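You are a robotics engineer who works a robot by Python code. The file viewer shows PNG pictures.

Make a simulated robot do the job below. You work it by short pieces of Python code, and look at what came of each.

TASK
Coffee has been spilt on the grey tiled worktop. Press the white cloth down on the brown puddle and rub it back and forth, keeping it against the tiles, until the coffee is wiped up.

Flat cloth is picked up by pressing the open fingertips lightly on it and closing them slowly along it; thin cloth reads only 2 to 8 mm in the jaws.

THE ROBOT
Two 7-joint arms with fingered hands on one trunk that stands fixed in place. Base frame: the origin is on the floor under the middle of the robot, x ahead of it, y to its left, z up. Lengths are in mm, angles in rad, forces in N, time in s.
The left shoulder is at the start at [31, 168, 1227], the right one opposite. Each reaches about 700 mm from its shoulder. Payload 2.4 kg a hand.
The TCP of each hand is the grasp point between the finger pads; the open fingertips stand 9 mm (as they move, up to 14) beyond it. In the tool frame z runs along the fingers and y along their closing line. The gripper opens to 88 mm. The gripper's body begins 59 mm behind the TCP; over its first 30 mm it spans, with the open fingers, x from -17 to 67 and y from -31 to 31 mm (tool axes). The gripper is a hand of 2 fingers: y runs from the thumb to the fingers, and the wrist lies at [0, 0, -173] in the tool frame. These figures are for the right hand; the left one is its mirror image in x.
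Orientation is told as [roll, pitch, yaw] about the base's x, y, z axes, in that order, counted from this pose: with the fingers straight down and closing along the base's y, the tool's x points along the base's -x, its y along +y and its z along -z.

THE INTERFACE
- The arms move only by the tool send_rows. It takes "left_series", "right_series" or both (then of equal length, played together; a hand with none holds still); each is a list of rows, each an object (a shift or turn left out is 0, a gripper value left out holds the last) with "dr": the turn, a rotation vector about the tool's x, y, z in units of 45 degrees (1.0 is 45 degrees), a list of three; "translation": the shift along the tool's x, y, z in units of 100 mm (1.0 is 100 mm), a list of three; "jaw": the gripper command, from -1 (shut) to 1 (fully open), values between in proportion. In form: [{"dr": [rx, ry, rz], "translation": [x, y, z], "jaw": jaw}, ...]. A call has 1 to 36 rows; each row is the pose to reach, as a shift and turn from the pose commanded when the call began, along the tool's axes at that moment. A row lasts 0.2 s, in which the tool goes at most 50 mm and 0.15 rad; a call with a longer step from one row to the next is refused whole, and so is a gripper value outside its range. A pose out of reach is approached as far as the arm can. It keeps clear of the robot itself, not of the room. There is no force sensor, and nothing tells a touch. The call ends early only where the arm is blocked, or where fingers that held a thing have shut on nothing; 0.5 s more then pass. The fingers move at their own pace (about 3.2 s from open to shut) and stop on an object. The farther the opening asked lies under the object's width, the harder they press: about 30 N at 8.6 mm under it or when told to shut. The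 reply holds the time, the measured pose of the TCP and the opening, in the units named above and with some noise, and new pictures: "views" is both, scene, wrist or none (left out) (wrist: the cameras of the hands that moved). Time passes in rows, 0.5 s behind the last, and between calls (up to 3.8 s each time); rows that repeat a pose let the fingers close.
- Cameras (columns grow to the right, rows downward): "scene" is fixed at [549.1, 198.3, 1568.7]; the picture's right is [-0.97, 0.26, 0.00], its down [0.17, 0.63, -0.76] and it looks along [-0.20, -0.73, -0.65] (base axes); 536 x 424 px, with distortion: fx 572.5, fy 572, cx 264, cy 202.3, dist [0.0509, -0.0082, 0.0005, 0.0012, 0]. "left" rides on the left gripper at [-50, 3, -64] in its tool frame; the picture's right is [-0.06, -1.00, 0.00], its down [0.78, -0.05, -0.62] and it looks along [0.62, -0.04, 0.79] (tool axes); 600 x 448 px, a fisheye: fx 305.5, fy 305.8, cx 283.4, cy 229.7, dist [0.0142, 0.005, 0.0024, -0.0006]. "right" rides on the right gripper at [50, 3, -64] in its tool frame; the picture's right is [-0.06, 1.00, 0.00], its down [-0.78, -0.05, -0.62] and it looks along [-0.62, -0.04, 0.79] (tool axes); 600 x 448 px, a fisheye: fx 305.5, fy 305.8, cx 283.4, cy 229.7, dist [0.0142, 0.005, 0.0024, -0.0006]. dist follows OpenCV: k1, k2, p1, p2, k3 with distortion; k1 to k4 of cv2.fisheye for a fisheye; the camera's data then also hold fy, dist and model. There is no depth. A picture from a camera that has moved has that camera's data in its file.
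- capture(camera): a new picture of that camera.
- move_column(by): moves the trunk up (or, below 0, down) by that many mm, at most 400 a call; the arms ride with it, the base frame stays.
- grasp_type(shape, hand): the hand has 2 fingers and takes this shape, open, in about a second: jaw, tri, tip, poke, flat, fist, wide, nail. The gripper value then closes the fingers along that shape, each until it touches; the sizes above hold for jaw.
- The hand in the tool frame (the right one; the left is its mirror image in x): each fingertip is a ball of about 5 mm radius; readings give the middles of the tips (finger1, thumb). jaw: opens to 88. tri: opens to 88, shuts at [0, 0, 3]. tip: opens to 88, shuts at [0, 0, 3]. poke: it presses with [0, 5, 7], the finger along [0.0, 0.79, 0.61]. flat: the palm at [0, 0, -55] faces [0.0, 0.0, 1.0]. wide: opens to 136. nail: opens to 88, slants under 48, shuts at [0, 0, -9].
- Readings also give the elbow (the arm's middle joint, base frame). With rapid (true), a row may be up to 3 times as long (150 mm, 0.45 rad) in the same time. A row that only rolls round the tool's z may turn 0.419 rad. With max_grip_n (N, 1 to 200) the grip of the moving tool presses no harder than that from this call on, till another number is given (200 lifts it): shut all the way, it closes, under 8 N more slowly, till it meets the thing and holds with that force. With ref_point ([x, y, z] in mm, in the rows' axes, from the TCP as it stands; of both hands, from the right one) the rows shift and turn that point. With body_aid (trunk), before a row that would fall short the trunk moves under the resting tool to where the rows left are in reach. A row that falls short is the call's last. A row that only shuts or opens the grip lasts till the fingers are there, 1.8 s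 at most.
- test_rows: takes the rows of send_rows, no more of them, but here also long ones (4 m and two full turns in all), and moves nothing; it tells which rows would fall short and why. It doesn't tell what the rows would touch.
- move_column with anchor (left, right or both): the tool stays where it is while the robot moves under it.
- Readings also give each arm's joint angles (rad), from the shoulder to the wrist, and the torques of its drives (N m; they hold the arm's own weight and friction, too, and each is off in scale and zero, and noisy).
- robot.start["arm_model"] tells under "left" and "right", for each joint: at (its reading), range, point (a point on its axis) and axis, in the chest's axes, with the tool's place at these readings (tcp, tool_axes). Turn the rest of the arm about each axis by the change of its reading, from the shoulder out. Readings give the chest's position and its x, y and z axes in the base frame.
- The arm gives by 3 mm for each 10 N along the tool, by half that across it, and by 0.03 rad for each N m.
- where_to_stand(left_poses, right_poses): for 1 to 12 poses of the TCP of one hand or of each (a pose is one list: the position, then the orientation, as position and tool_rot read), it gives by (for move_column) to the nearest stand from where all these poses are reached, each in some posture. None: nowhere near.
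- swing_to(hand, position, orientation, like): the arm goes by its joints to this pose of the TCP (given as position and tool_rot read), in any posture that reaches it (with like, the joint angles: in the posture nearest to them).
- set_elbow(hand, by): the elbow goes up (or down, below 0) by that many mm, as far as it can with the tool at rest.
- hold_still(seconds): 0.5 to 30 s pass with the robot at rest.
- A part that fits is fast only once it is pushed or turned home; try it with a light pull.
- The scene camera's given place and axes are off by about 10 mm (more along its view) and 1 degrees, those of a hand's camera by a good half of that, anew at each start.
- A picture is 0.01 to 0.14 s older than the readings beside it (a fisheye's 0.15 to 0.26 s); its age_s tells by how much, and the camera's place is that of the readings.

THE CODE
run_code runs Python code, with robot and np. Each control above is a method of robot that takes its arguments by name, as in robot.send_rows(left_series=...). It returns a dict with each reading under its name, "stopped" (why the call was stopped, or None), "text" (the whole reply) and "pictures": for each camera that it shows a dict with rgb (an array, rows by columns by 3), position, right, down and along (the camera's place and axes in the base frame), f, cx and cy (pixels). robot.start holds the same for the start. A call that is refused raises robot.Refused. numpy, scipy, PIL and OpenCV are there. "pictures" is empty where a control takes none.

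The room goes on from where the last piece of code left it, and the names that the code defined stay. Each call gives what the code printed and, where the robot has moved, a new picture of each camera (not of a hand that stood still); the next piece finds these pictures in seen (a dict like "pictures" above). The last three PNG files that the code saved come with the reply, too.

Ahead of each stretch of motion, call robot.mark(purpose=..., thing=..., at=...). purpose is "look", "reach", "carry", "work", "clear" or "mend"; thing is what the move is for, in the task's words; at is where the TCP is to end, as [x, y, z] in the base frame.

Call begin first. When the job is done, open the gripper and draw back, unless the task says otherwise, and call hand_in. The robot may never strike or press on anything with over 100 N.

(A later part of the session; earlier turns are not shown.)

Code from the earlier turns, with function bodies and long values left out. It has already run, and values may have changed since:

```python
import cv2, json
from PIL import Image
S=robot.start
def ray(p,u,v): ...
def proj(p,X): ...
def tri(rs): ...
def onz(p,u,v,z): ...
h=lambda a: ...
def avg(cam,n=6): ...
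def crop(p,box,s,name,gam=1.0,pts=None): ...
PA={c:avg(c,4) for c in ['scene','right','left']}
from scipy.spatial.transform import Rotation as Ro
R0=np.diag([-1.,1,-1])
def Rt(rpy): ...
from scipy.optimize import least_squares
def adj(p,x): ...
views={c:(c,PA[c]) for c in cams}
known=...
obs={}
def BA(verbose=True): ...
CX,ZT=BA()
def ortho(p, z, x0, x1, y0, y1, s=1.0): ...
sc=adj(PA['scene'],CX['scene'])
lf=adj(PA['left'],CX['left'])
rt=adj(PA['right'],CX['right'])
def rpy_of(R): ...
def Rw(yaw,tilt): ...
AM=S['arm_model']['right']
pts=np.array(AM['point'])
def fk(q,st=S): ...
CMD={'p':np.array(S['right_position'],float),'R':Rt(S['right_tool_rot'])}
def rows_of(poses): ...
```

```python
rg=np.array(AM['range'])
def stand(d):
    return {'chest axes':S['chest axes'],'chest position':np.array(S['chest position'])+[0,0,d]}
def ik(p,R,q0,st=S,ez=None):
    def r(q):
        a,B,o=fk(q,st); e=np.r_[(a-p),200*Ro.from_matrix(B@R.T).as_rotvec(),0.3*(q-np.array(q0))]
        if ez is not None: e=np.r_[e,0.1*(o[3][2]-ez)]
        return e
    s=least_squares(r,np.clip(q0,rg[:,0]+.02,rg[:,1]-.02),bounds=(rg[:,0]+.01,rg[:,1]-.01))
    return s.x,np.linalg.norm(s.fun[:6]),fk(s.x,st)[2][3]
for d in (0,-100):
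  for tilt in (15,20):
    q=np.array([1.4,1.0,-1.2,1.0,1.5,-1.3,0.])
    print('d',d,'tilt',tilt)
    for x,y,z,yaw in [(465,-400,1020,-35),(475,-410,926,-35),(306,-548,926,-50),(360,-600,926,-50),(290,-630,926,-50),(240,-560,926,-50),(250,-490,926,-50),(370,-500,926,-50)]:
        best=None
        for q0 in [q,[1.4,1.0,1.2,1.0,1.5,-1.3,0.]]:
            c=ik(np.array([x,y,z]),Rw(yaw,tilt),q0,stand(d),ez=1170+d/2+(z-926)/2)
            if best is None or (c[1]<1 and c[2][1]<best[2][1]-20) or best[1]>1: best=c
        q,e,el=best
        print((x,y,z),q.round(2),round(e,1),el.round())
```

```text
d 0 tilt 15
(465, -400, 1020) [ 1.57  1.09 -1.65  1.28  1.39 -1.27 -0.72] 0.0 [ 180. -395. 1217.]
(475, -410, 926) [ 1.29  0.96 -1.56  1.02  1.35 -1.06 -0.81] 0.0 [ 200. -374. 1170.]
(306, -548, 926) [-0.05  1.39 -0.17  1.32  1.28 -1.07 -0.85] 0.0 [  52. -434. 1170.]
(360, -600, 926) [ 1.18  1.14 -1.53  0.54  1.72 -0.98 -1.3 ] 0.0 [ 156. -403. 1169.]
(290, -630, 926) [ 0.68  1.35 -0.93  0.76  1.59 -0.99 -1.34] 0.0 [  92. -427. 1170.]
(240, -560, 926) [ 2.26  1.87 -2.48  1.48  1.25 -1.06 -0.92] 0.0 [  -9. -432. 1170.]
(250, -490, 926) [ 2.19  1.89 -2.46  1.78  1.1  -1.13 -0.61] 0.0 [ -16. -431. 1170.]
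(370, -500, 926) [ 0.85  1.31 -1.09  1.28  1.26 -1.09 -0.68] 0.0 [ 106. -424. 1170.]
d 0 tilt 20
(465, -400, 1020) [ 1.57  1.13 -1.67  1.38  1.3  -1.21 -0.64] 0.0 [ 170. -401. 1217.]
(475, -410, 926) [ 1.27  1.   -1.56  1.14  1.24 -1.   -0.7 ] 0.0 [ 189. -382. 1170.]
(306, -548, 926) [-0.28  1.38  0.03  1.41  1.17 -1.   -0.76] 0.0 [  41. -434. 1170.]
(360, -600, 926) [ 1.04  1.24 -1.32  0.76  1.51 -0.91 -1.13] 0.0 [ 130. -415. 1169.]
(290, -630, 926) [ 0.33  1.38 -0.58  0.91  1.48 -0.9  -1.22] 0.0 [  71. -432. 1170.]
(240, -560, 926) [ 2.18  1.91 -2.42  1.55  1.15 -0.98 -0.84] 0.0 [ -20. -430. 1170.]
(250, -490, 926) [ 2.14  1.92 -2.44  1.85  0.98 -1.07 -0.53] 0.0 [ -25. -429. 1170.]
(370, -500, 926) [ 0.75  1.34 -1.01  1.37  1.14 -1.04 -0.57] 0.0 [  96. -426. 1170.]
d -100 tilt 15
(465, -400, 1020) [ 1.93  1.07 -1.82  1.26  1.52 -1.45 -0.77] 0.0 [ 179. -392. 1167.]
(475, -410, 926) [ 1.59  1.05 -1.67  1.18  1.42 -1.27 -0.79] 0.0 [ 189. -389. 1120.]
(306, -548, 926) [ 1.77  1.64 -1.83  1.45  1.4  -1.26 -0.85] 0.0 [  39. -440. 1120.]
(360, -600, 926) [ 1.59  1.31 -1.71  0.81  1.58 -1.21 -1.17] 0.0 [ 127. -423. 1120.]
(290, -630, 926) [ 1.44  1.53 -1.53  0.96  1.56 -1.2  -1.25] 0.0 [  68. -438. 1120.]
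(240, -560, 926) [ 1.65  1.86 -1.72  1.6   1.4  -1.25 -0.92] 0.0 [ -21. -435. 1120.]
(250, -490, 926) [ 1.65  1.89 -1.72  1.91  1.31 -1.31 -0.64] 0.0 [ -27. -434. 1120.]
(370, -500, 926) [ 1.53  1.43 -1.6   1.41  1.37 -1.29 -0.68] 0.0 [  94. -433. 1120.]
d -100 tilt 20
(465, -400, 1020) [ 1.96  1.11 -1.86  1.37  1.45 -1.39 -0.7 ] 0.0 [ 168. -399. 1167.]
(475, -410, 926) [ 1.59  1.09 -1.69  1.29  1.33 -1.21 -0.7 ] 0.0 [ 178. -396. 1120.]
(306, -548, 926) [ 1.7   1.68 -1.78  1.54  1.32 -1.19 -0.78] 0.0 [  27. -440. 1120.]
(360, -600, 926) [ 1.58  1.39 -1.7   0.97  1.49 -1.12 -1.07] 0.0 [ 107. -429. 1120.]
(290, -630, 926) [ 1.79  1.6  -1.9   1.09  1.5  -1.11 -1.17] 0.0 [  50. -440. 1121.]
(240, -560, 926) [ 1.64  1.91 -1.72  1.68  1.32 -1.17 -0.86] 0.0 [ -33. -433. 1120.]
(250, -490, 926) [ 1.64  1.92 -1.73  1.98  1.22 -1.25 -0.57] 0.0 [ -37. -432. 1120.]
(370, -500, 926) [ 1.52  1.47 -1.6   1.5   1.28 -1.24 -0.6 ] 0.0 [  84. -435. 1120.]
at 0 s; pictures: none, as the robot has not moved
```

```python
for d in (0,-100,-150,-200):
  for tilt in (20,):
    q=np.array([-.8,2.1,1.0,1.2,1.5,-1.3,-.7])
    print('d',d,'tilt',tilt)
    for x,y,z,yaw in [(465,-400,980,-35),(475,-410,926,-35),(306,-548,926,-50),(360,-600,926,-50),(290,-630,926,-50),(240,-560,926,-50),(250,-490,926,-50),(370,-500,926,-50)]:
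        q,e,el=ik(np.array([x,y,z]),Rw(yaw,tilt),q,stand(d))
        print((x,y,z),q.round(2),round(e,1),el.round())
```

```text
d 0 tilt 20
(465, -400, 980) [-1.14  2.22  0.57  1.34  1.67 -0.76 -0.57] 0.0 [ 201. -376. 1270.]
(475, -410, 926) [-1.14  2.55 -0.    1.29  2.4  -0.3  -0.87] 19.0 [ 249. -319. 1285.]
(306, -548, 926) [-0.87  2.13 -0.34  1.41  2.35 -0.22 -1.01] 0.0 [ 154. -402. 1289.]
(360, -600, 926) [-1.14  2.08 -0.    1.01  2.53 -0.44 -1.28] 19.1 [ 163. -405. 1250.]
(290, -630, 926) [-1.14  1.92 -0.    0.92  2.64 -0.5  -1.54] 1.0 [ 127. -422. 1236.]
(240, -560, 926) [-0.65  2.09 -0.65  1.55  2.72 -0.09 -1.47] 0.0 [ 124. -412. 1304.]
(250, -490, 926) [-0.77  2.31 -0.61  1.85  2.85  0.15 -1.39] 0.0 [ 169. -379. 1327.]
(370, -500, 926) [-1.08  2.42 -0.29  1.37  2.85 -0.2  -1.19] 0.0 [ 220. -353. 1289.]
d -100 tilt 20
(465, -400, 980) [-1.05  2.07  0.92  1.39  1.55 -1.17 -0.65] 0.0 [ 170. -395. 1180.]
(475, -410, 926) [-1.14  2.15  0.78  1.29  1.63 -0.96 -0.68] 0.0 [ 189. -385. 1170.]
(306, -548, 926) [-1.07  1.44  1.05  1.54  1.27 -1.24 -0.79] 0.0 [  26. -440. 1109.]
(360, -600, 926) [-1.14  1.8   0.85  0.97  1.67 -1.02 -1.07] 0.0 [ 112. -428. 1139.]
(290, -630, 926) [-1.05  1.54  0.97  1.09  1.48 -1.12 -1.17] 0.0 [  49. -440. 1118.]
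(240, -560, 926) [-1.11  1.2   1.19  1.68  1.21 -1.32 -0.91] 0.0 [ -34. -430. 1086.]
(250, -490, 926) [-1.12  1.18  1.16  1.98  1.14 -1.39 -0.63] 0.0 [ -39. -428. 1084.]
(370, -500, 926) [-1.14  1.69  1.    1.5   1.33 -1.18 -0.58] 0.0 [  86. -435. 1133.]
d -150 tilt 20
(465, -400, 980) [-0.95  2.09  0.95  1.36  1.59 -1.29 -0.71] 0.0 [ 167. -393. 1146.]
(475, -410, 926) [-1.09  2.1   0.93  1.3   1.59 -1.14 -0.71] 0.0 [ 179. -390. 1127.]
(306, -548, 926) [-1.01  1.44  1.18  1.55  1.27 -1.43 -0.84] 0.0 [  26. -440. 1062.]
(360, -600, 926) [-1.14  1.76  1.11  0.99  1.51 -1.23 -1.08] 0.0 [ 104. -430. 1093.]
(290, -630, 926) [-1.07  1.53  1.2   1.1   1.39 -1.31 -1.19] 0.0 [  47. -440. 1073.]
(240, -560, 926) [-1.09  1.21  1.35  1.69  1.24 -1.49 -0.94] 0.0 [ -30. -431. 1041.]
(250, -490, 926) [-1.1   1.2   1.33  1.98  1.22 -1.56 -0.67] 0.0 [ -34. -430. 1040.]
(370, -500, 926) [-1.14  1.67  1.19  1.51  1.33 -1.36 -0.64] 0.0 [  82. -435. 1086.]
d -200 tilt 20
(465, -400, 980) [-0.87  2.13  0.99  1.28  1.64 -1.41 -0.77] 0.0 [ 168. -386. 1113.]
(475, -410, 926) [-1.    2.12  0.96  1.27  1.62 -1.27 -0.76] 0.0 [ 176. -388. 1094.]
(306, -548, 926) [-0.87  1.47  1.22  1.52  1.26 -1.6  -0.88] 0.0 [  35. -440. 1018.]
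(360, -600, 926) [-1.05  1.79  1.2   0.95  1.45 -1.39 -1.12] 0.0 [ 108. -427. 1055.]
(290, -630, 926) [-0.97  1.57  1.29  1.07  1.31 -1.48 -1.23] 0.0 [  55. -439. 1033.]
(240, -560, 926) [-0.96  1.26  1.43  1.66  1.22 -1.7  -0.99] 0.0 [ -15. -434.  992.]
(250, -490, 926) [-0.96  1.25  1.4   1.96  1.26 -1.76 -0.71] 0.0 [ -18. -434.  990.]
(370, -500, 926) [-1.1   1.69  1.32  1.48  1.33 -1.53 -0.69] 0.0 [  86. -434. 1044.]
at 0 s; pictures: none, as the robot has not moved
```

```python
q0=np.array(S['right_joint angles'])
q1,e,el=ik(np.array([462,-402,1005]),Rw(-35,18),[1.7,1.1,-1.7,1.37,1.45,-1.39,-0.7],stand(-100),ez=1145)
print(q1.round(2),e,el)
for t in np.linspace(0,1,11):
    p,R,o=fk(q0+(q1-q0)*t,stand(-100)); print(round(t,1),p.round(),R[:,2].round(2),o[3].round())
```

```text
[ 1.76  1.13 -1.62  1.35  1.38 -1.45 -0.73] 8.416277915340609e-05 [ 170.11985791 -400.78672204 1145.01200363]
0.0 [ 223. -276. 1063.] [ 0. -0. -1.] [  23. -426. 1213.]
0.1 [ 248. -294. 1059.] [ 0.07  0.07 -0.99] [  23. -433. 1190.]
0.2 [ 272. -310. 1052.] [ 0.12  0.13 -0.98] [  29. -437. 1169.]
0.3 [ 297. -325. 1041.] [ 0.16  0.17 -0.97] [  40. -439. 1150.]
0.4 [ 321. -338. 1029.] [ 0.19  0.19 -0.96] [  54. -439. 1135.]
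0.5 [ 346. -348. 1015.] [ 0.21  0.19 -0.96] [  72. -437. 1124.]
0.6 [ 371. -356. 1003.] [ 0.22  0.16 -0.96] [  92. -433. 1118.]
0.7 [ 396. -363.  994.] [ 0.23  0.11 -0.97] [ 113. -427. 1117.]
0.8 [ 419. -373.  990.] [ 0.23  0.04 -0.97] [ 134. -420. 1121.]
0.9 [ 442. -385.  993.] [ 0.24 -0.06 -0.97] [ 153. -411. 1131.]
1.0 [ 462. -402. 1005.] [ 0.25 -0.18 -0.95] [ 170. -401. 1145.]
at 0 s; pictures: none, as the robot has not moved
```

```python
def show(r):
    print('stopped',r['stopped'],'t',r['time'])
    for k in ['right_position','right_tool_rot','right_finger_gap','right_fingertips','right_joint angles','right_joint torques','right_elbow','chest position']: print(' ',k,r.get(k))
robot.mark(purpose='reach',thing='white cloth',at=[462,-402,1005])
r=robot.move_column(by=-100); show(r); print(r['left_position'],r['chest axes'])
if r['stopped'] is None:
    r=robot.swing_to(hand='right',position=[462,-402,1005],orientation=[0,-np.radians(18),np.radians(-35)],like=q1.tolist()); show(r)
    CMD={'p':np.array([462,-402,1005.]),'R':Rw(-35,18)}
```

```text
stopped None t 2.4
  right_position [226.6, -277.4, 1061.0]
  right_tool_rot [0.002, 0.003, 0.002]
  right_finger_gap 88.1
  right_fingertips [[0.1, 48.6, 3.6], [0.0, -49.8, 2.6]]
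  right_joint angles [0.637, 1.808, -0.126, 2.405, 2.033, -1.702, -0.789]
  right_joint torques [1.35, 8.43, 2.11, -1.72, -0.02, 0.05, 0.11]
  right_elbow [32.8, -432.8, 1188.5]
  chest position [23.4, -0.8, 1126.3]
[356.1, -23.4, 1041.0] [[0.9963, 0.0001, -0.0863], [0.0, 1.0, 0.0014], [0.0863, -0.0014, 0.9963]]
stopped None t 5.4
  right_position [462.6, -402.2, 1005.1]
  right_tool_rot [0.002, -0.314, -0.614]
  right_finger_gap 88.1
  right_fingertips [[0.1, 48.6, 3.6], [0.0, -49.8, 2.6]]
  right_joint angles [1.745, 1.183, -1.527, 1.445, 1.347, -1.496, -0.7]
  right_joint torques [4.82, 0.54, 2.8, -0.33, -0.03, 0.01, 0.12]
  right_elbow [165.6, -409.8, 1138.4]
  chest position [25.0, -1.4, 1128.1]
at 5 s; pictures: scene, right, left
```

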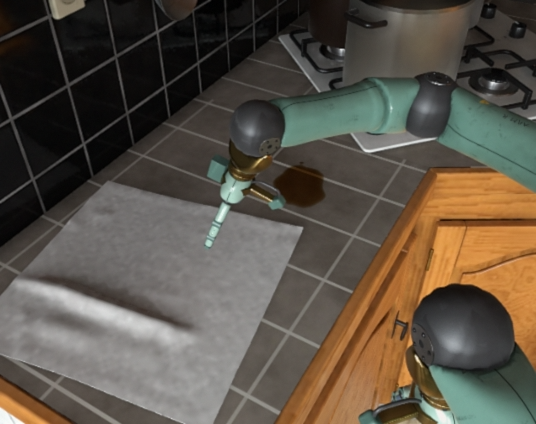

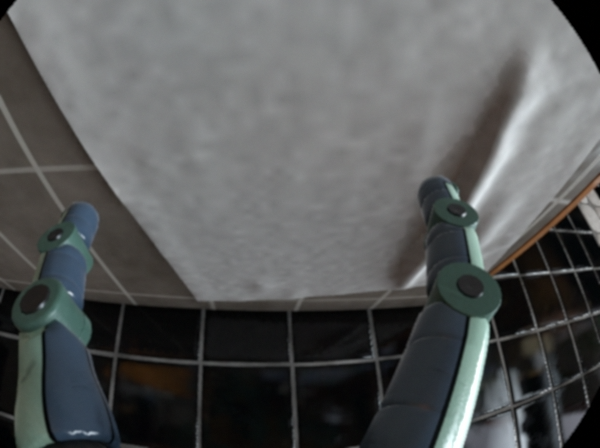

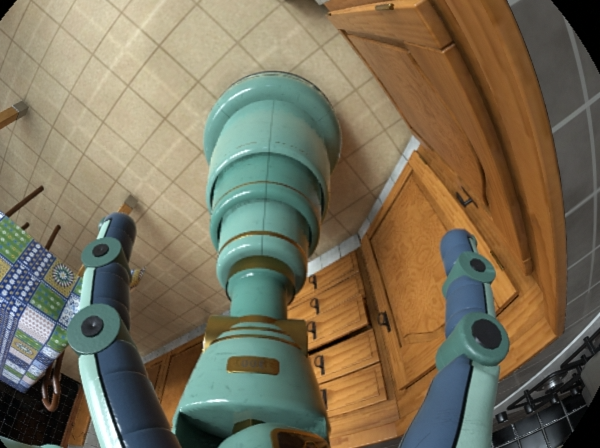

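```python
PB={c:avg(c,5) for c in ['scene','right','left']}
def state(n=6):
    rs=[robot.capture(camera='scene') for i in range(n)]
    return {k:np.mean([q[k] for q in rs],0) for k in ['right_position','right_tool_rot','right_fingertips','right_joint angles','right_joint torques','right_finger_gap','chest position','chest axes'] if k in rs[0]}
sB=state(3); print(sB)
RB=Rt(r['right_tool_rot']); tipsB=[np.array(r['right_position'])+RB@np.array(t) for t in r['right_fingertips']]
crop(PB['scene'],(180,140,300,260),7,'a.png',0.8,[proj(sc,X) for X in tipsB])
r2=adj(PB['right'],CX['right'])
crop(PB['right'],(0,0,300,340),3,'b.png',0.7,[proj(r2,[628.5,-647.2,ZT+2])])
Image.fromarray(np.hstack([ortho(q,ZT,300,800,-750,-200,1.3) for q in (r2,sc)])).save('c.png')
```

```text
{}
at 5 s; pictures: a.png, b.png, c.png
```

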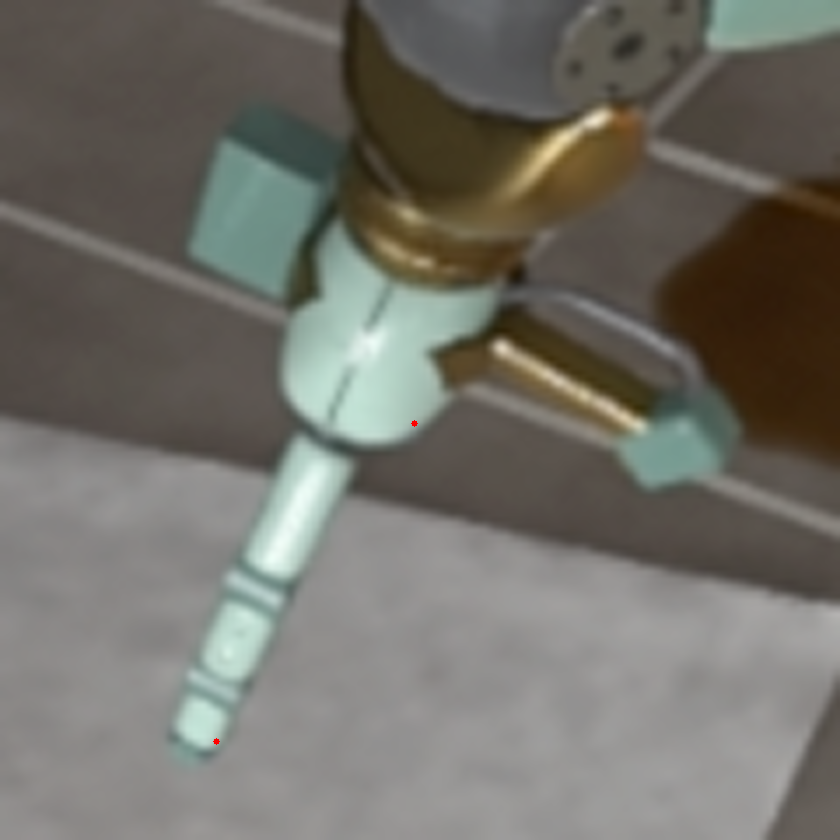

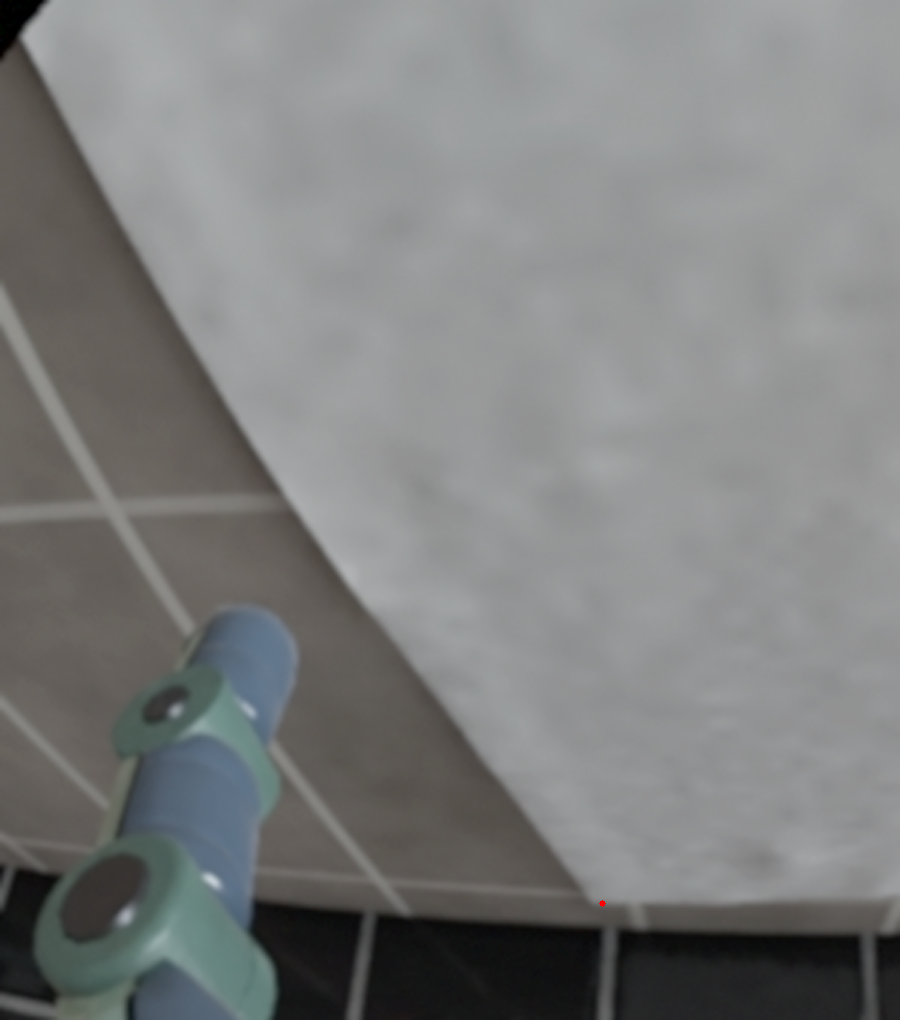

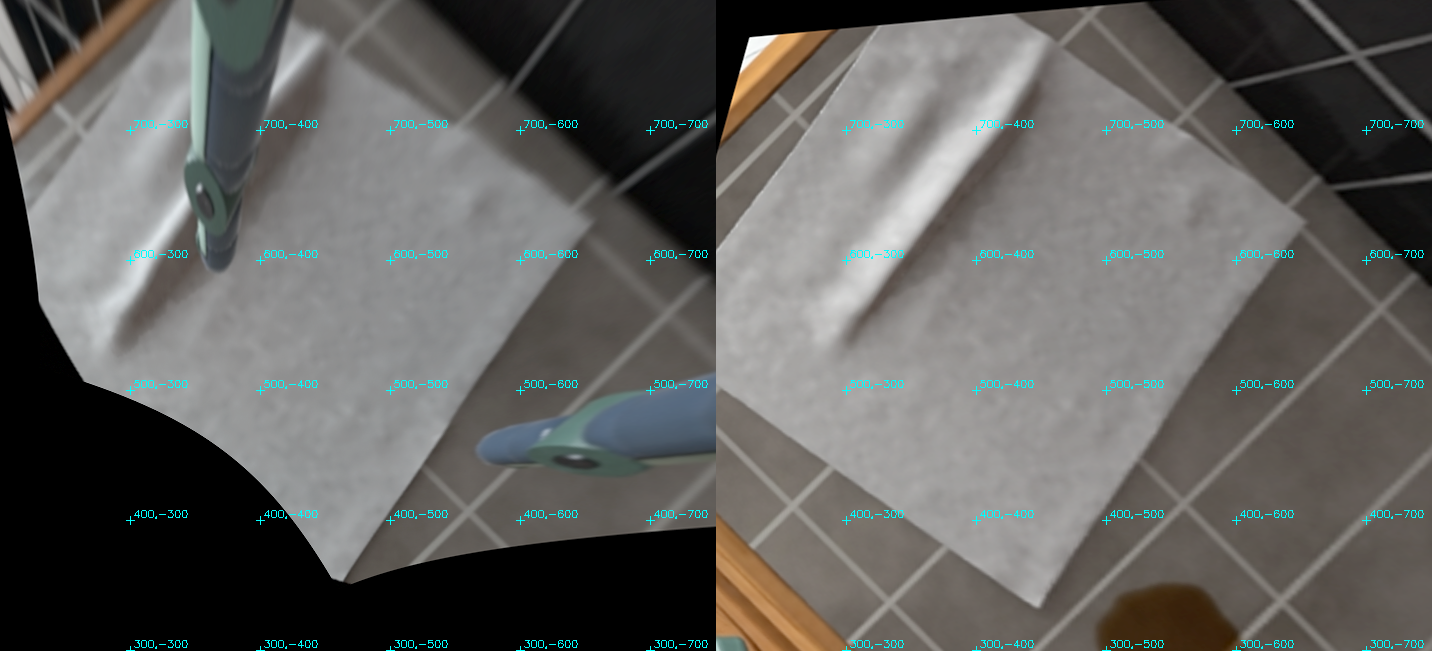

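```python
g=lambda a,s,o=(0,0):((a[0]+.5)/s-.5+o[0],(a[1]+.5)/s-.5+o[1])
views['right2']=('right',PB['right'])
obs['t7']={'scene':h((481,383)),'right2':g((114,507),3)}
obs['t8']={'scene':h((285,311)),'right2':g((383,882),3)}
obs['B']['right2']=g((595,903),3)
known.append(('scene',tipsB[0],g((196,740),7,(180,140)),1.0))
CX,ZT=BA()
sc=adj(PA['scene'],CX['scene']); rt=adj(PA['right'],CX['right'])
Image.fromarray(np.hstack([ortho(q,ZT,190,420,-660,-430,3) for q in (rt,sc)])).save('c.png')
```

```text
z 919.5305619077288 1.8266356022117267 cost 12.334983693606201
[[-2.743  1.835 28.106 -0.006 -0.015  0.005]
 [ 7.488  5.09   9.813  0.     0.01   0.008]
 [-3.847 -4.888  4.107 -0.005 -0.    -0.001]]
[-0.3  0.2  1.9 -0.4 -0.8  0.3  1.2  0.8  1.1  0.   0.9  0.8 -0.6 -0.8  0.5 -0.5 -0.  -0.1  0.5 -0.4  0.4 -0.   0.4  0.7 -0.9 -0.1  0.4  0.3 -0.4  0.2 -0.1
 -0.3  0.2 -0.9  0.6  0.1 -0.2 -0.2 -0.  -0.8  0.1 -0.8  0.3  0.2 -0.9  0.5  0.4 -0.2 -0.3  0.1  0.1  0.1  0.1  0.6 -0.6 -0.3  0.2 -0.4 -0.2 -0.  -1.2 -0.2
  0.3 -0.9 -0.1  0.1 -0.5  0.5  0.1 -0.1  0.2  0.5  0.5  0.  -0.1  0.8  0.6  0.3 -0.3  0.7 -0.1 -0.5  0.3 -0.2  0.   0.5 -0.2  0.2  0.3 -0.1  0.2  0.2]
A [ 331.7 -443. ]
B [ 622.7 -643.4]
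t1 [ 185.8 -481.6]
t2 [ 260.1 -406. ]
t3 [ 334.  -331.5]
t4 [ 408.3 -257.4]
t5 [ 482.6 -184.2]
t6 [ 333.6 -630.6]
spot [ 282.9 -607.5]
t7 [ 407.3 -556.5]
t8 [ 558.5 -706.5]
at 5 s; pictures: c.png
```

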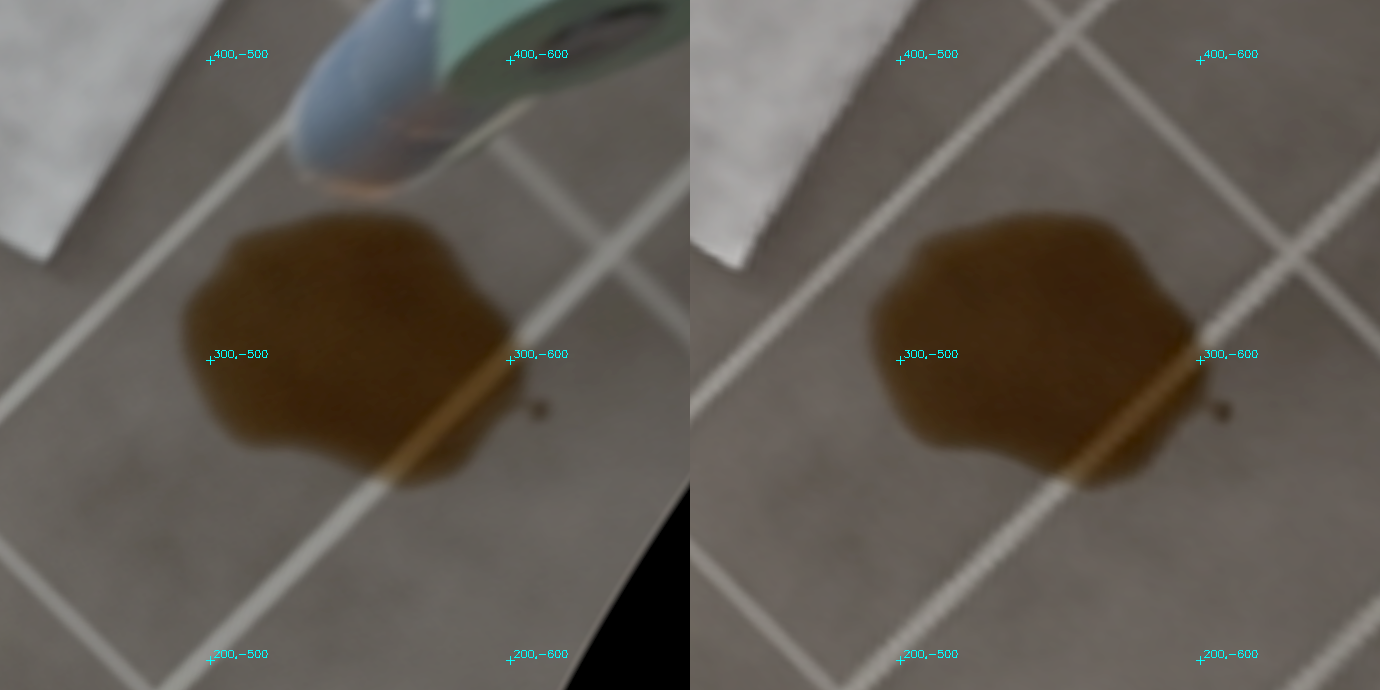

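```python
LOG=[]
def go(poses,**kw):
    r=robot.send_rows(right_series=rows_of(poses),**kw)
    if r['stopped'] is None:
        CMD['p']=np.array(poses[-1][0],float);CMD['R']=poses[-1][1]
    else:
        print(r['text']); CMD['p']=np.array(r['right_position'],float);CMD['R']=Rt(r['right_tool_rot'])
    LOG.append(r); print('cmd',CMD['p'].round(1)); show(r); return r
R1=Rw(-35,18)
rB=r
robot.mark(purpose='reach',thing='white cloth',at=[478,-412,930])
r=go([([466,-404.5,992],R1),([472,-408,972],R1),([476,-411,954],R1),([478,-412,942],R1),([478,-412,935],R1),([478,-412,932],R1),([478,-412,930],R1)])
```

```text
cmd [ 478. -412.  930.]
stopped None t 7.2
  right_position [478.2, -412.5, 930.3]
  right_tool_rot [0.002, -0.314, -0.614]
  right_finger_gap 88.1
  right_fingertips [[0.1, 48.6, 3.6], [0.0, -49.8, 2.6]]
  right_joint angles [1.569, 1.136, -1.553, 1.333, 1.314, -1.286, -0.717]
  right_joint torques [4.62, 1.63, 2.67, -0.22, -0.16, 0.1, 0.12]
  right_elbow [179.5, -400.7, 1114.6]
  chest position [25.0, -1.4, 1128.1]
at 7 s; pictures: scene, right
```

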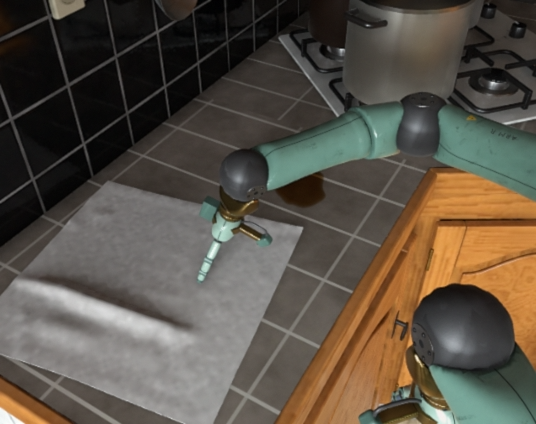

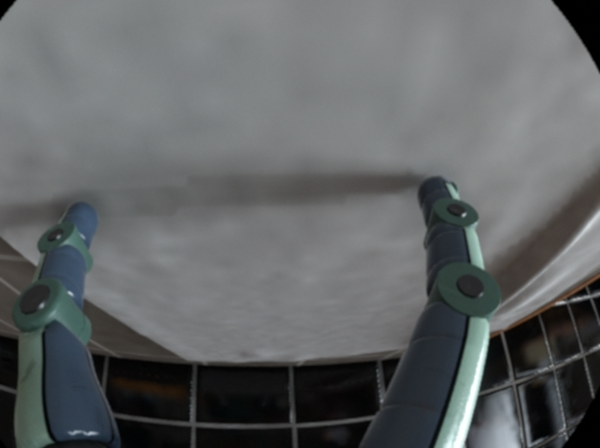

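```python
PC={'right':avg('right',5)}
ra=adj(PB['right'],CX['right']); rb=adj(PC['right'],CX['right'])
def samp(p,z,X,Y):
    D=np.stack([X,Y,np.full_like(X,z)],-1)-p['position']
    c=np.stack([D@p['right'],D@p['down'],D@p['along']],-1)
    r=np.hypot(c[...,0],c[...,1]); t=np.arctan2(r,c[...,2]); k=p['dist']; td=t*(1+k[0]*t**2+k[1]*t**4+k[2]*t**6+k[3]*t**8)
    u=p['f']*td*c[...,0]/r+p['cx']; v=p['fy']*td*c[...,1]/r+p['cy']
    return cv2.remap(p['rgb'].astype(np.float32).mean(2),u.astype(np.float32),v.astype(np.float32),cv2.INTER_LINEAR)
a,b=np.meshgrid(np.arange(-30,110,.5),np.arange(-35,45,.5),indexing='ij')
X=478+a*.819+b*.574;Y=-412-a*.574+b*.819
bp=lambda I:cv2.GaussianBlur(I,(0,0),2.5)-cv2.GaussianBlur(I,(0,0),10)
m=(a<-10)|(a>15)
for z in np.arange(914,928,1.):
    A=bp(samp(ra,z,X,Y));B=bp(samp(rb,z,X,Y))*m
    cc=cv2.matchTemplate(A,B[12:-12,12:-12].astype(np.float32),cv2.TM_CCOEFF_NORMED); print(z,cc.max().round(3),(np.array(np.unravel_index(cc.argmax(),cc.shape))-12)/2)
crop(PC['right'],(0,120,600,300),2,'a.png')
```

```text
914.0 0.464 [-6. -1.]
915.0 0.528 [-6. -1.]
916.0 0.586 [-6. -1.]
917.0 0.62 [-5.5 -1. ]
918.0 0.654 [-4.5 -1. ]
919.0 0.688 [-3.5 -1. ]
920.0 0.713 [-2.5 -1. ]
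921.0 0.723 [-1.5 -1. ]
922.0 0.71 [-0.5 -1. ]
923.0 0.687 [ 0.5 -1.5]
924.0 0.653 [ 1.5 -1.5]
925.0 0.601 [ 2.5 -1.5]
926.0 0.539 [ 4.  -1.5]
927.0 0.479 [ 5.  -1.5]
at 7 s; pictures: a.png
```

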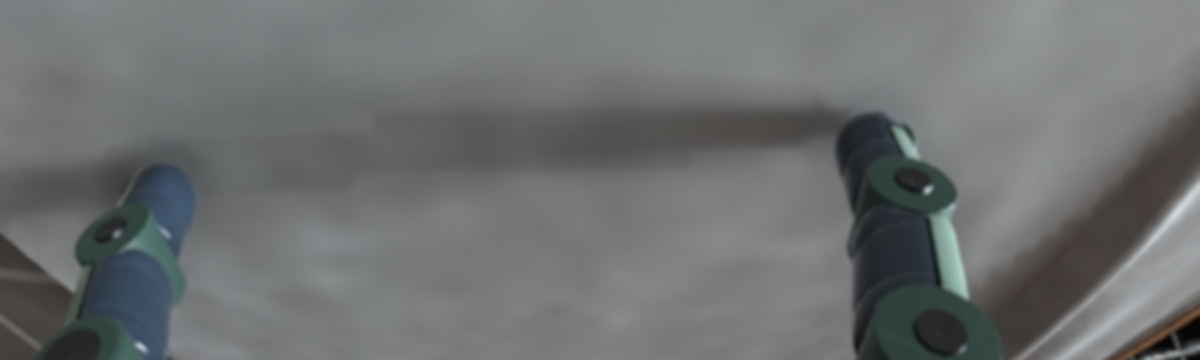

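```python
robot.mark(purpose='reach',thing='white cloth',at=[478,-412,928.5])
js=[1,.88,.76,.64,.52,.40,.28,.16,.04,-.08,-.2]
r=go([([478,-412,928.5],R1,j) for j in js])
```

```text
time: 12.2
left_position: [356.3, -23.5, 1040.7]
left_tool_rot: [0.001, 0.003, -0.001]
left_finger_gap: 88.0
left_shape: jaw
left_fingertips: [[0.4, 49.0, 2.6], [0.0, -49.9, 3.1]]
left_joint angles: [1.672, 0.267, -1.265, 1.752, -1.497, 1.874, -0.072]
left_joint torques: [9.13, 0.44, 3.67, -0.3, -0.02, -0.06, 0.06]
left_elbow: [307.8, 213.3, 1138.4]
right_position: [476.6, -410.7, 930.3]
right_tool_rot: [0.001, -0.312, -0.614]
right_finger_gap: 47.4
right_shape: jaw
right_fingertips: [[-0.4, 27.2, 2.2], [-0.5, -29.4, 3.8]]
right_joint angles: [1.567, 1.134, -1.552, 1.333, 1.312, -1.288, -0.716]
right_joint torques: [4.79, 2.39, 2.61, -0.36, -0.1, 0.05, 0.11]
right_elbow: [179.4, -401.3, 1111.6]
right joints allow a turn about the tool's z of: [3.665, -2.269]
trunk travel left (down, up): [-356.0, 494.0]
chest position: [25.0, -1.4, 1128.1]
chest axes: [[0.9962, 0.0001, -0.0873], [0.0, 1.0, 0.0015], [0.0873, -0.0015, 0.9962]]
stopped in row 10 (right hand): the held thing left the tool; the commanded pose is now the measured one
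cmd [ 476.6 -410.7  930.3]
stopped stopped in row 10 (right hand): the held thing left the tool; the commanded pose is now the measured one t 12.2
  right_position [476.6, -410.7, 930.3]
  right_tool_rot [0.001, -0.312, -0.614]
  right_finger_gap 47.4
  right_fingertips [[-0.4, 27.2, 2.2], [-0.5, -29.4, 3.8]]
  right_joint angles [1.567, 1.134, -1.552, 1.333, 1.312, -1.288, -0.716]
  right_joint torques [4.79, 2.39, 2.61, -0.36, -0.1, 0.05, 0.11]
  right_elbow [179.4, -401.3, 1111.6]
  chest position [25.0, -1.4, 1128.1]
at 13 s; pictures: scene, right
```

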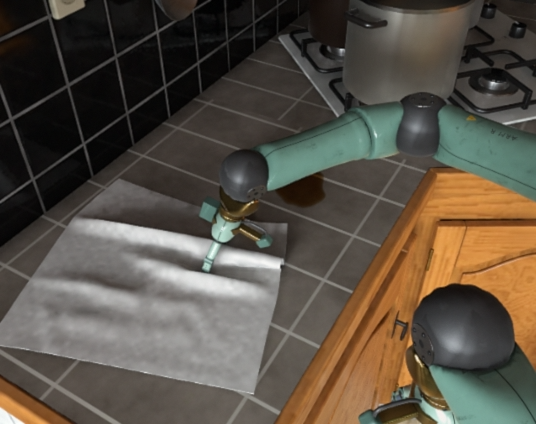

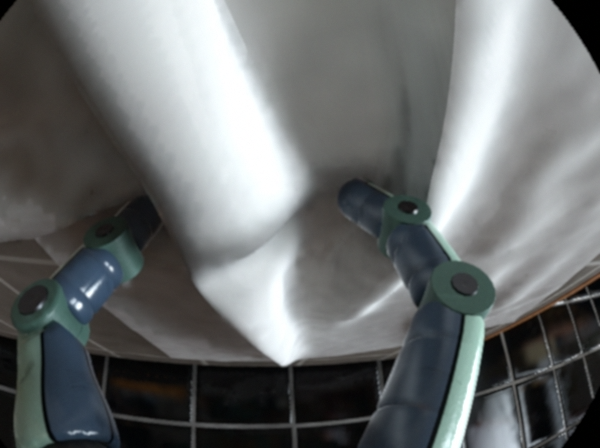

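```python
crop(seen['scene'],(0,130,340,424),3,'a.png',0.9)
crop(seen['right'],(0,0,600,448),2,'b.png',0.8)
Image.fromarray(ortho(adj(seen['scene'],CX['scene']),ZT,100,900,-800,-50,1.0)).save('c.png')
```

```text
at 13 s; pictures: a.png, b.png, c.png
```

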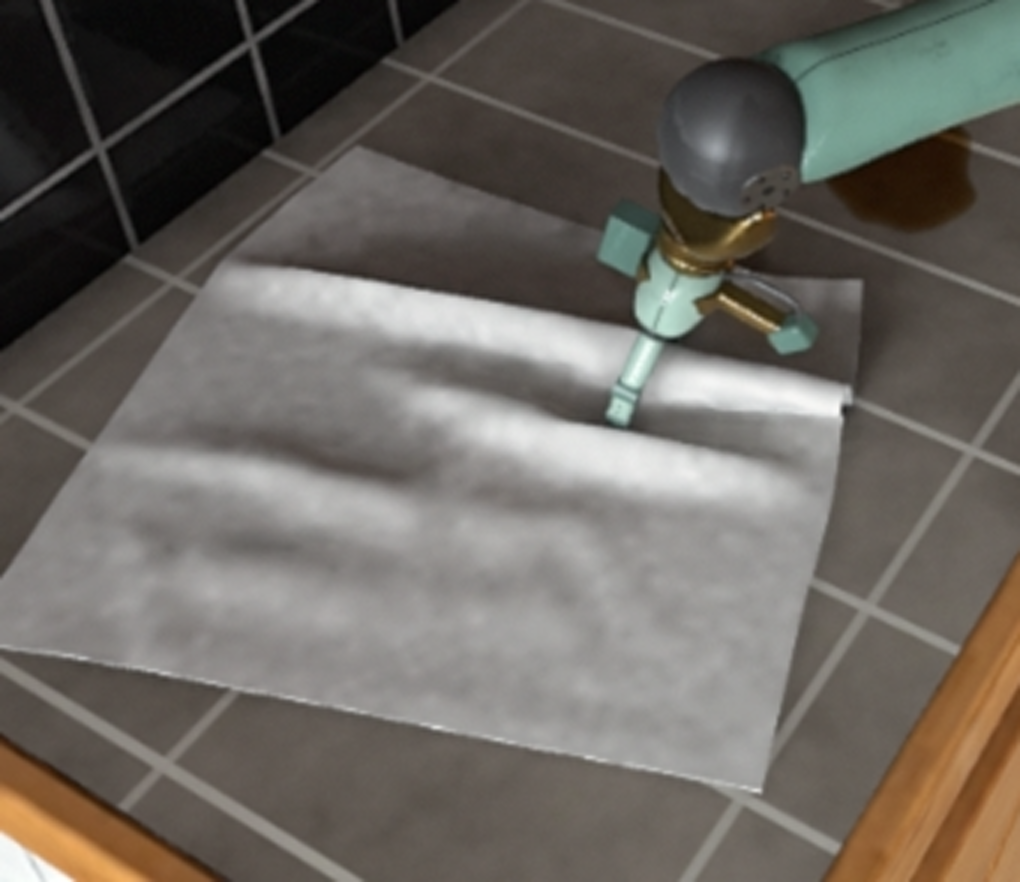

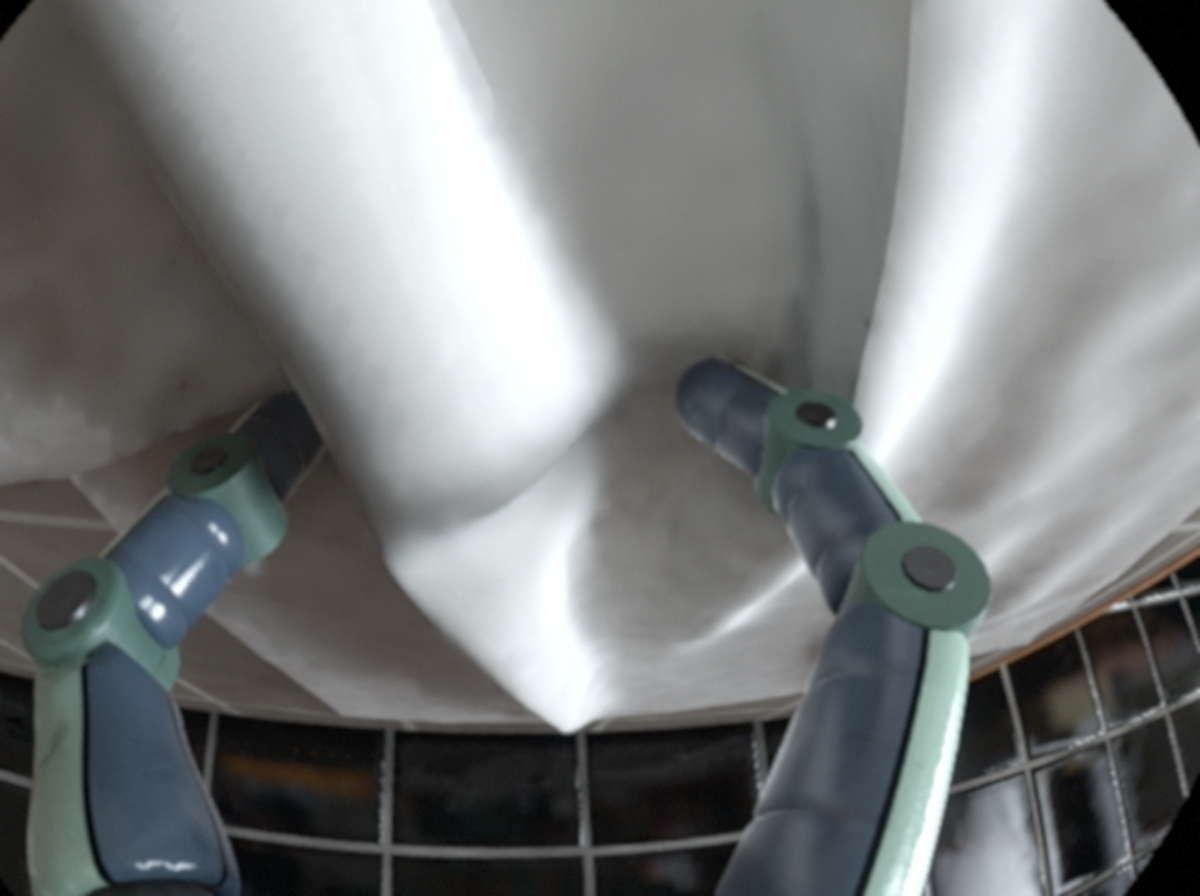

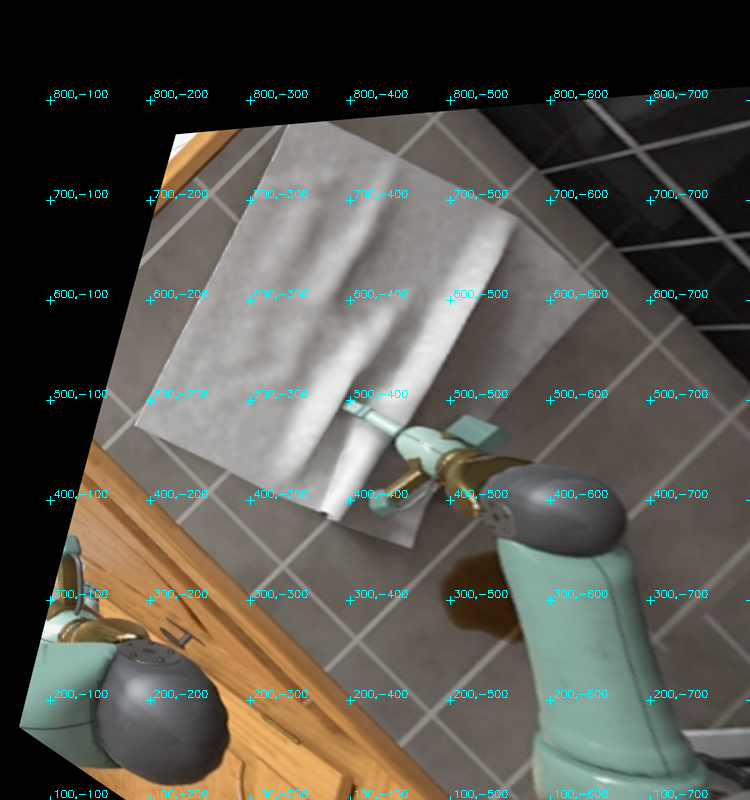

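```python
p=CMD['p'].copy(); p[2]=929.8
robot.mark(purpose='reach',thing='white cloth',at=p.tolist())
r=go([(p,R1,j) for j in [-.1,-.25,-.4,-.55,-.7,-.85,-1,-1]])
```

```text
time: 13.4
left_position: [356.0, -23.1, 1041.0]
left_tool_rot: [0.001, 0.003, -0.001]
left_finger_gap: 88.0
left_shape: jaw
left_fingertips: [[0.4, 49.0, 2.6], [0.0, -49.9, 3.1]]
left_joint angles: [1.672, 0.269, -1.265, 1.754, -1.497, 1.874, -0.072]
left_joint torques: [8.76, -0.16, 3.35, -0.79, -0.08, -0.06, 0.0]
left_elbow: [307.8, 213.3, 1138.4]
right_position: [476.3, -410.7, 930.2]
right_tool_rot: [0.001, -0.315, -0.614]
right_finger_gap: 33.3
right_shape: jaw
right_fingertips: [[-0.6, 20.8, 2.1], [0.4, -22.9, 2.8]]
right_joint angles: [1.567, 1.134, -1.552, 1.333, 1.312, -1.286, -0.716]
right_joint torques: [4.25, 2.15, 2.2, -0.66, 0.13, -0.03, 0.07]
right_elbow: [181.9, -399.8, 1116.1]
right joints allow a turn about the tool's z of: [3.665, -2.269]
trunk travel left (down, up): [-356.0, 494.0]
chest position: [24.8, -1.1, 1128.2]
chest axes: [[0.9962, 0.0001, -0.087], [0.0, 1.0, 0.0012], [0.087, -0.0012, 0.9962]]
stopped in row 2 (right hand): the held thing left the tool; the commanded pose is now the measured one
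cmd [ 476.3 -410.7  930.2]
stopped stopped in row 2 (right hand): the held thing left the tool; the commanded pose is now the measured one t 13.4
  right_position [476.3, -410.7, 930.2]
  right_tool_rot [0.001, -0.315, -0.614]
  right_finger_gap 33.3
  right_fingertips [[-0.6, 20.8, 2.1], [0.4, -22.9, 2.8]]
  right_joint angles [1.567, 1.134, -1.552, 1.333, 1.312, -1.286, -0.716]
  right_joint torques [4.25, 2.15, 2.2, -0.66, 0.13, -0.03, 0.07]
  right_elbow [181.9, -399.8, 1116.1]
  chest position [24.8, -1.1, 1128.2]
at 14 s; pictures: scene, right
```

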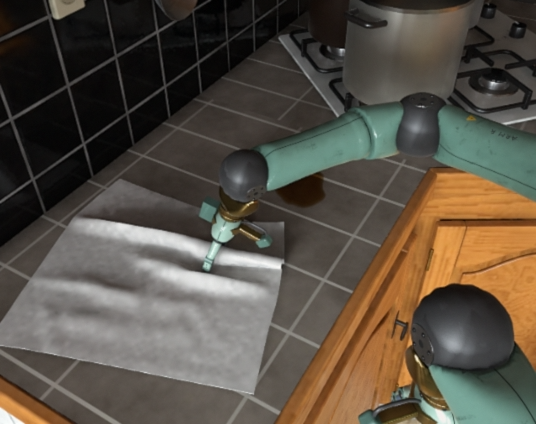

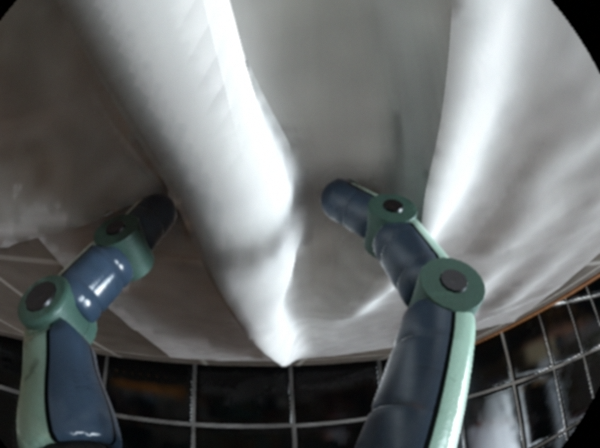

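```python
p=CMD['p'].copy(); p[2]=929.6
r=go([(p,R1,-1)]*4)
```

```text
cmd [ 476.3 -410.7  929.6]
stopped None t 14.9
  right_position [476.2, -410.9, 930.1]
  right_tool_rot [0.005, -0.314, -0.616]
  right_finger_gap 34.2
  right_fingertips [[-0.1, 21.6, 2.8], [-0.2, -21.2, 2.7]]
  right_joint angles [1.566, 1.136, -1.55, 1.335, 1.314, -1.285, -0.716]
  right_joint torques [3.87, 2.6, 1.99, -0.75, -0.05, -0.17, 0.09]
  right_elbow [181.2, -403.4, 1115.1]
  chest position [24.9, -1.1, 1128.1]
at 15 s; pictures: scene
```

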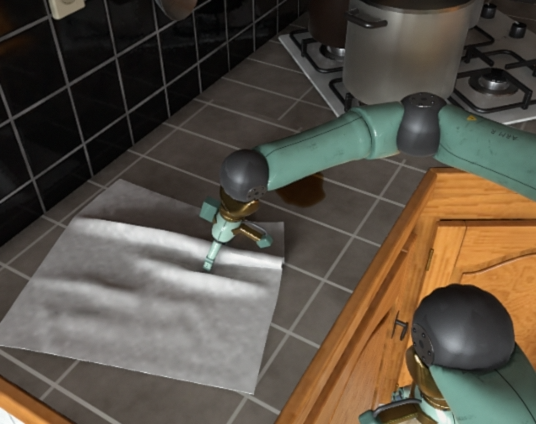

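```python
q=avg('right',2); crop(q,(0,0,600,448),2,'b.png',0.8); print(r['text'])
```

```text
time: 14.9
left_position: [356.2, -23.3, 1040.8]
left_tool_rot: [0.001, 0.003, -0.001]
left_finger_gap: 88.0
left_shape: jaw
left_fingertips: [[0.4, 49.0, 2.6], [0.0, -49.9, 3.1]]
left_joint angles: [1.672, 0.267, -1.265, 1.752, -1.497, 1.874, -0.072]
left_joint torques: [9.03, -0.43, 3.52, -0.75, -0.07, -0.04, 0.02]
left_elbow: [307.8, 213.3, 1138.4]
right_position: [476.2, -410.9, 930.1]
right_tool_rot: [0.005, -0.314, -0.616]
right_finger_gap: 34.2
right_shape: jaw
right_fingertips: [[-0.1, 21.6, 2.8], [-0.2, -21.2, 2.7]]
right_joint angles: [1.566, 1.136, -1.55, 1.335, 1.314, -1.285, -0.716]
right_joint torques: [3.87, 2.6, 1.99, -0.75, -0.05, -0.17, 0.09]
right_elbow: [181.2, -403.4, 1115.1]
right joints allow a turn about the tool's z of: [3.665, -2.269]
trunk travel left (down, up): [-356.0, 494.0]
chest position: [24.9, -1.1, 1128.1]
chest axes: [[0.9962, 0.0002, -0.0871], [0.0, 1.0, 0.0012], [0.0871, -0.0012, 0.9962]]
at 15 s; pictures: b.png
```

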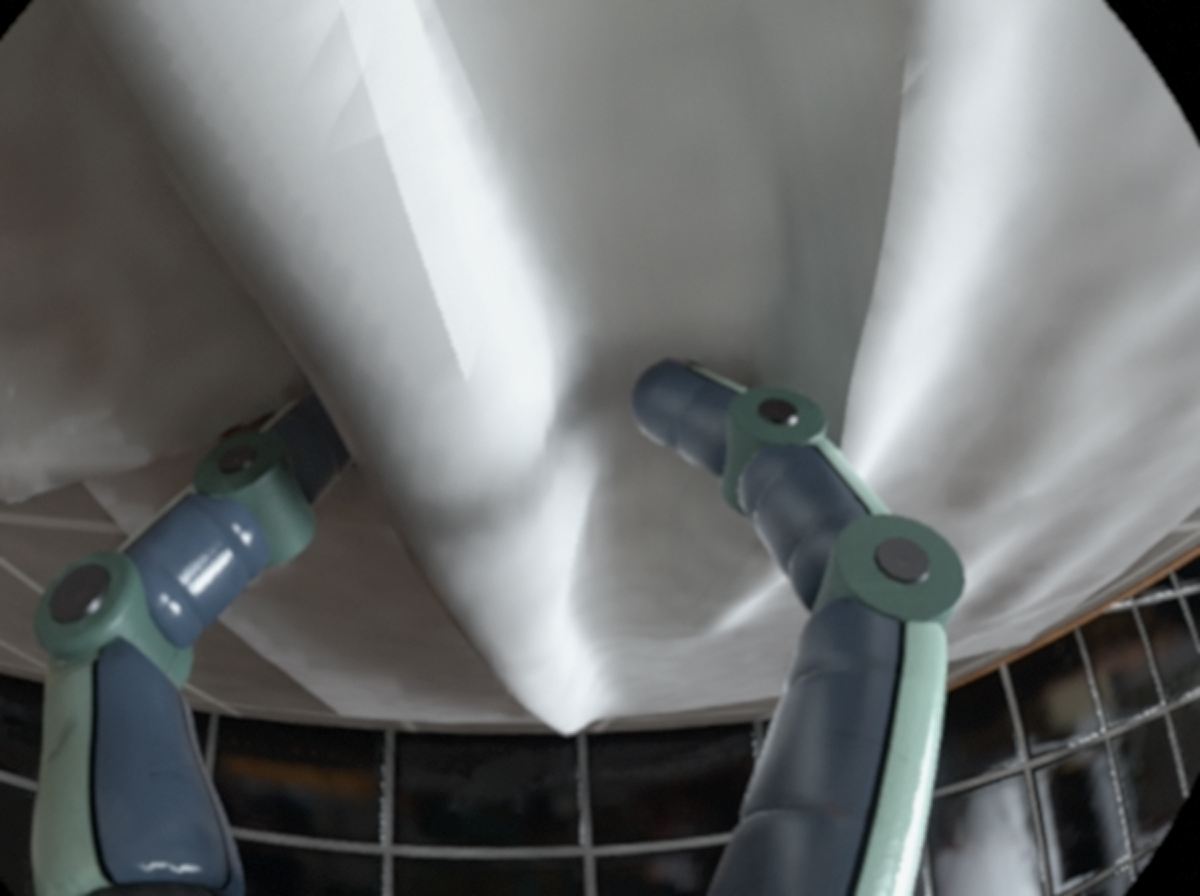

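```python
p=CMD['p'].copy()
robot.mark(purpose='reach',thing='white cloth',at=[p[0],p[1],934])
r=go([([p[0],p[1],z],R1,-1) for z in (931,932,933,933.5,934,934,934)],views='wrist')
```

```text
cmd [ 476.3 -410.7  934. ]
stopped None t 16.4
  right_position [478.3, -410.7, 933.7]
  right_tool_rot [0.003, -0.315, -0.613]
  right_finger_gap 33.1
  right_fingertips [[0.2, 20.2, 2.4], [-0.2, -21.2, 2.7]]
  right_joint angles [1.574, 1.134, -1.546, 1.335, 1.314, -1.299, -0.717]
  right_joint torques [4.79, 1.26, 2.65, -0.42, -0.13, 0.1, 0.1]
  right_elbow [178.1, -399.5, 1114.0]
  chest position [25.1, -1.4, 1128.1]
at 17 s; pictures: scene, right
```

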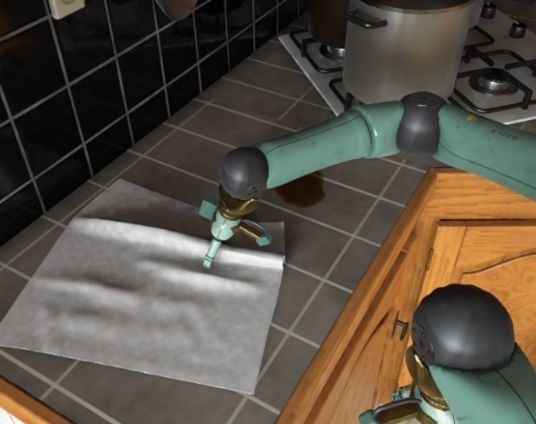

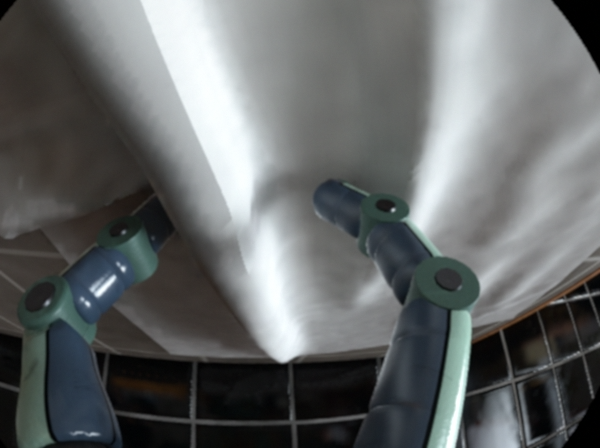

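```python
p=CMD['p'].copy()
robot.mark(purpose='mend',thing='white cloth',at=p.tolist())
r=go([(p,R1,j) for j in (-.12,-1,-1)],views='wrist')
```

```text
cmd [ 476.3 -410.7  934. ]
stopped None t 21.6
  right_position [478.3, -410.6, 933.7]
  right_tool_rot [0.003, -0.315, -0.613]
  right_finger_gap 0.2
  right_fingertips [[-0.5, 3.2, 4.3], [-0.7, -7.6, 2.4]]
  right_joint angles [1.574, 1.134, -1.546, 1.335, 1.314, -1.299, -0.717]
  right_joint torques [4.49, 2.47, 2.56, -0.22, -0.03, 0.02, 0.12]
  right_elbow [178.1, -399.5, 1114.0]
  chest position [25.0, -1.3, 1128.1]
at 22 s; pictures: scene, right
```

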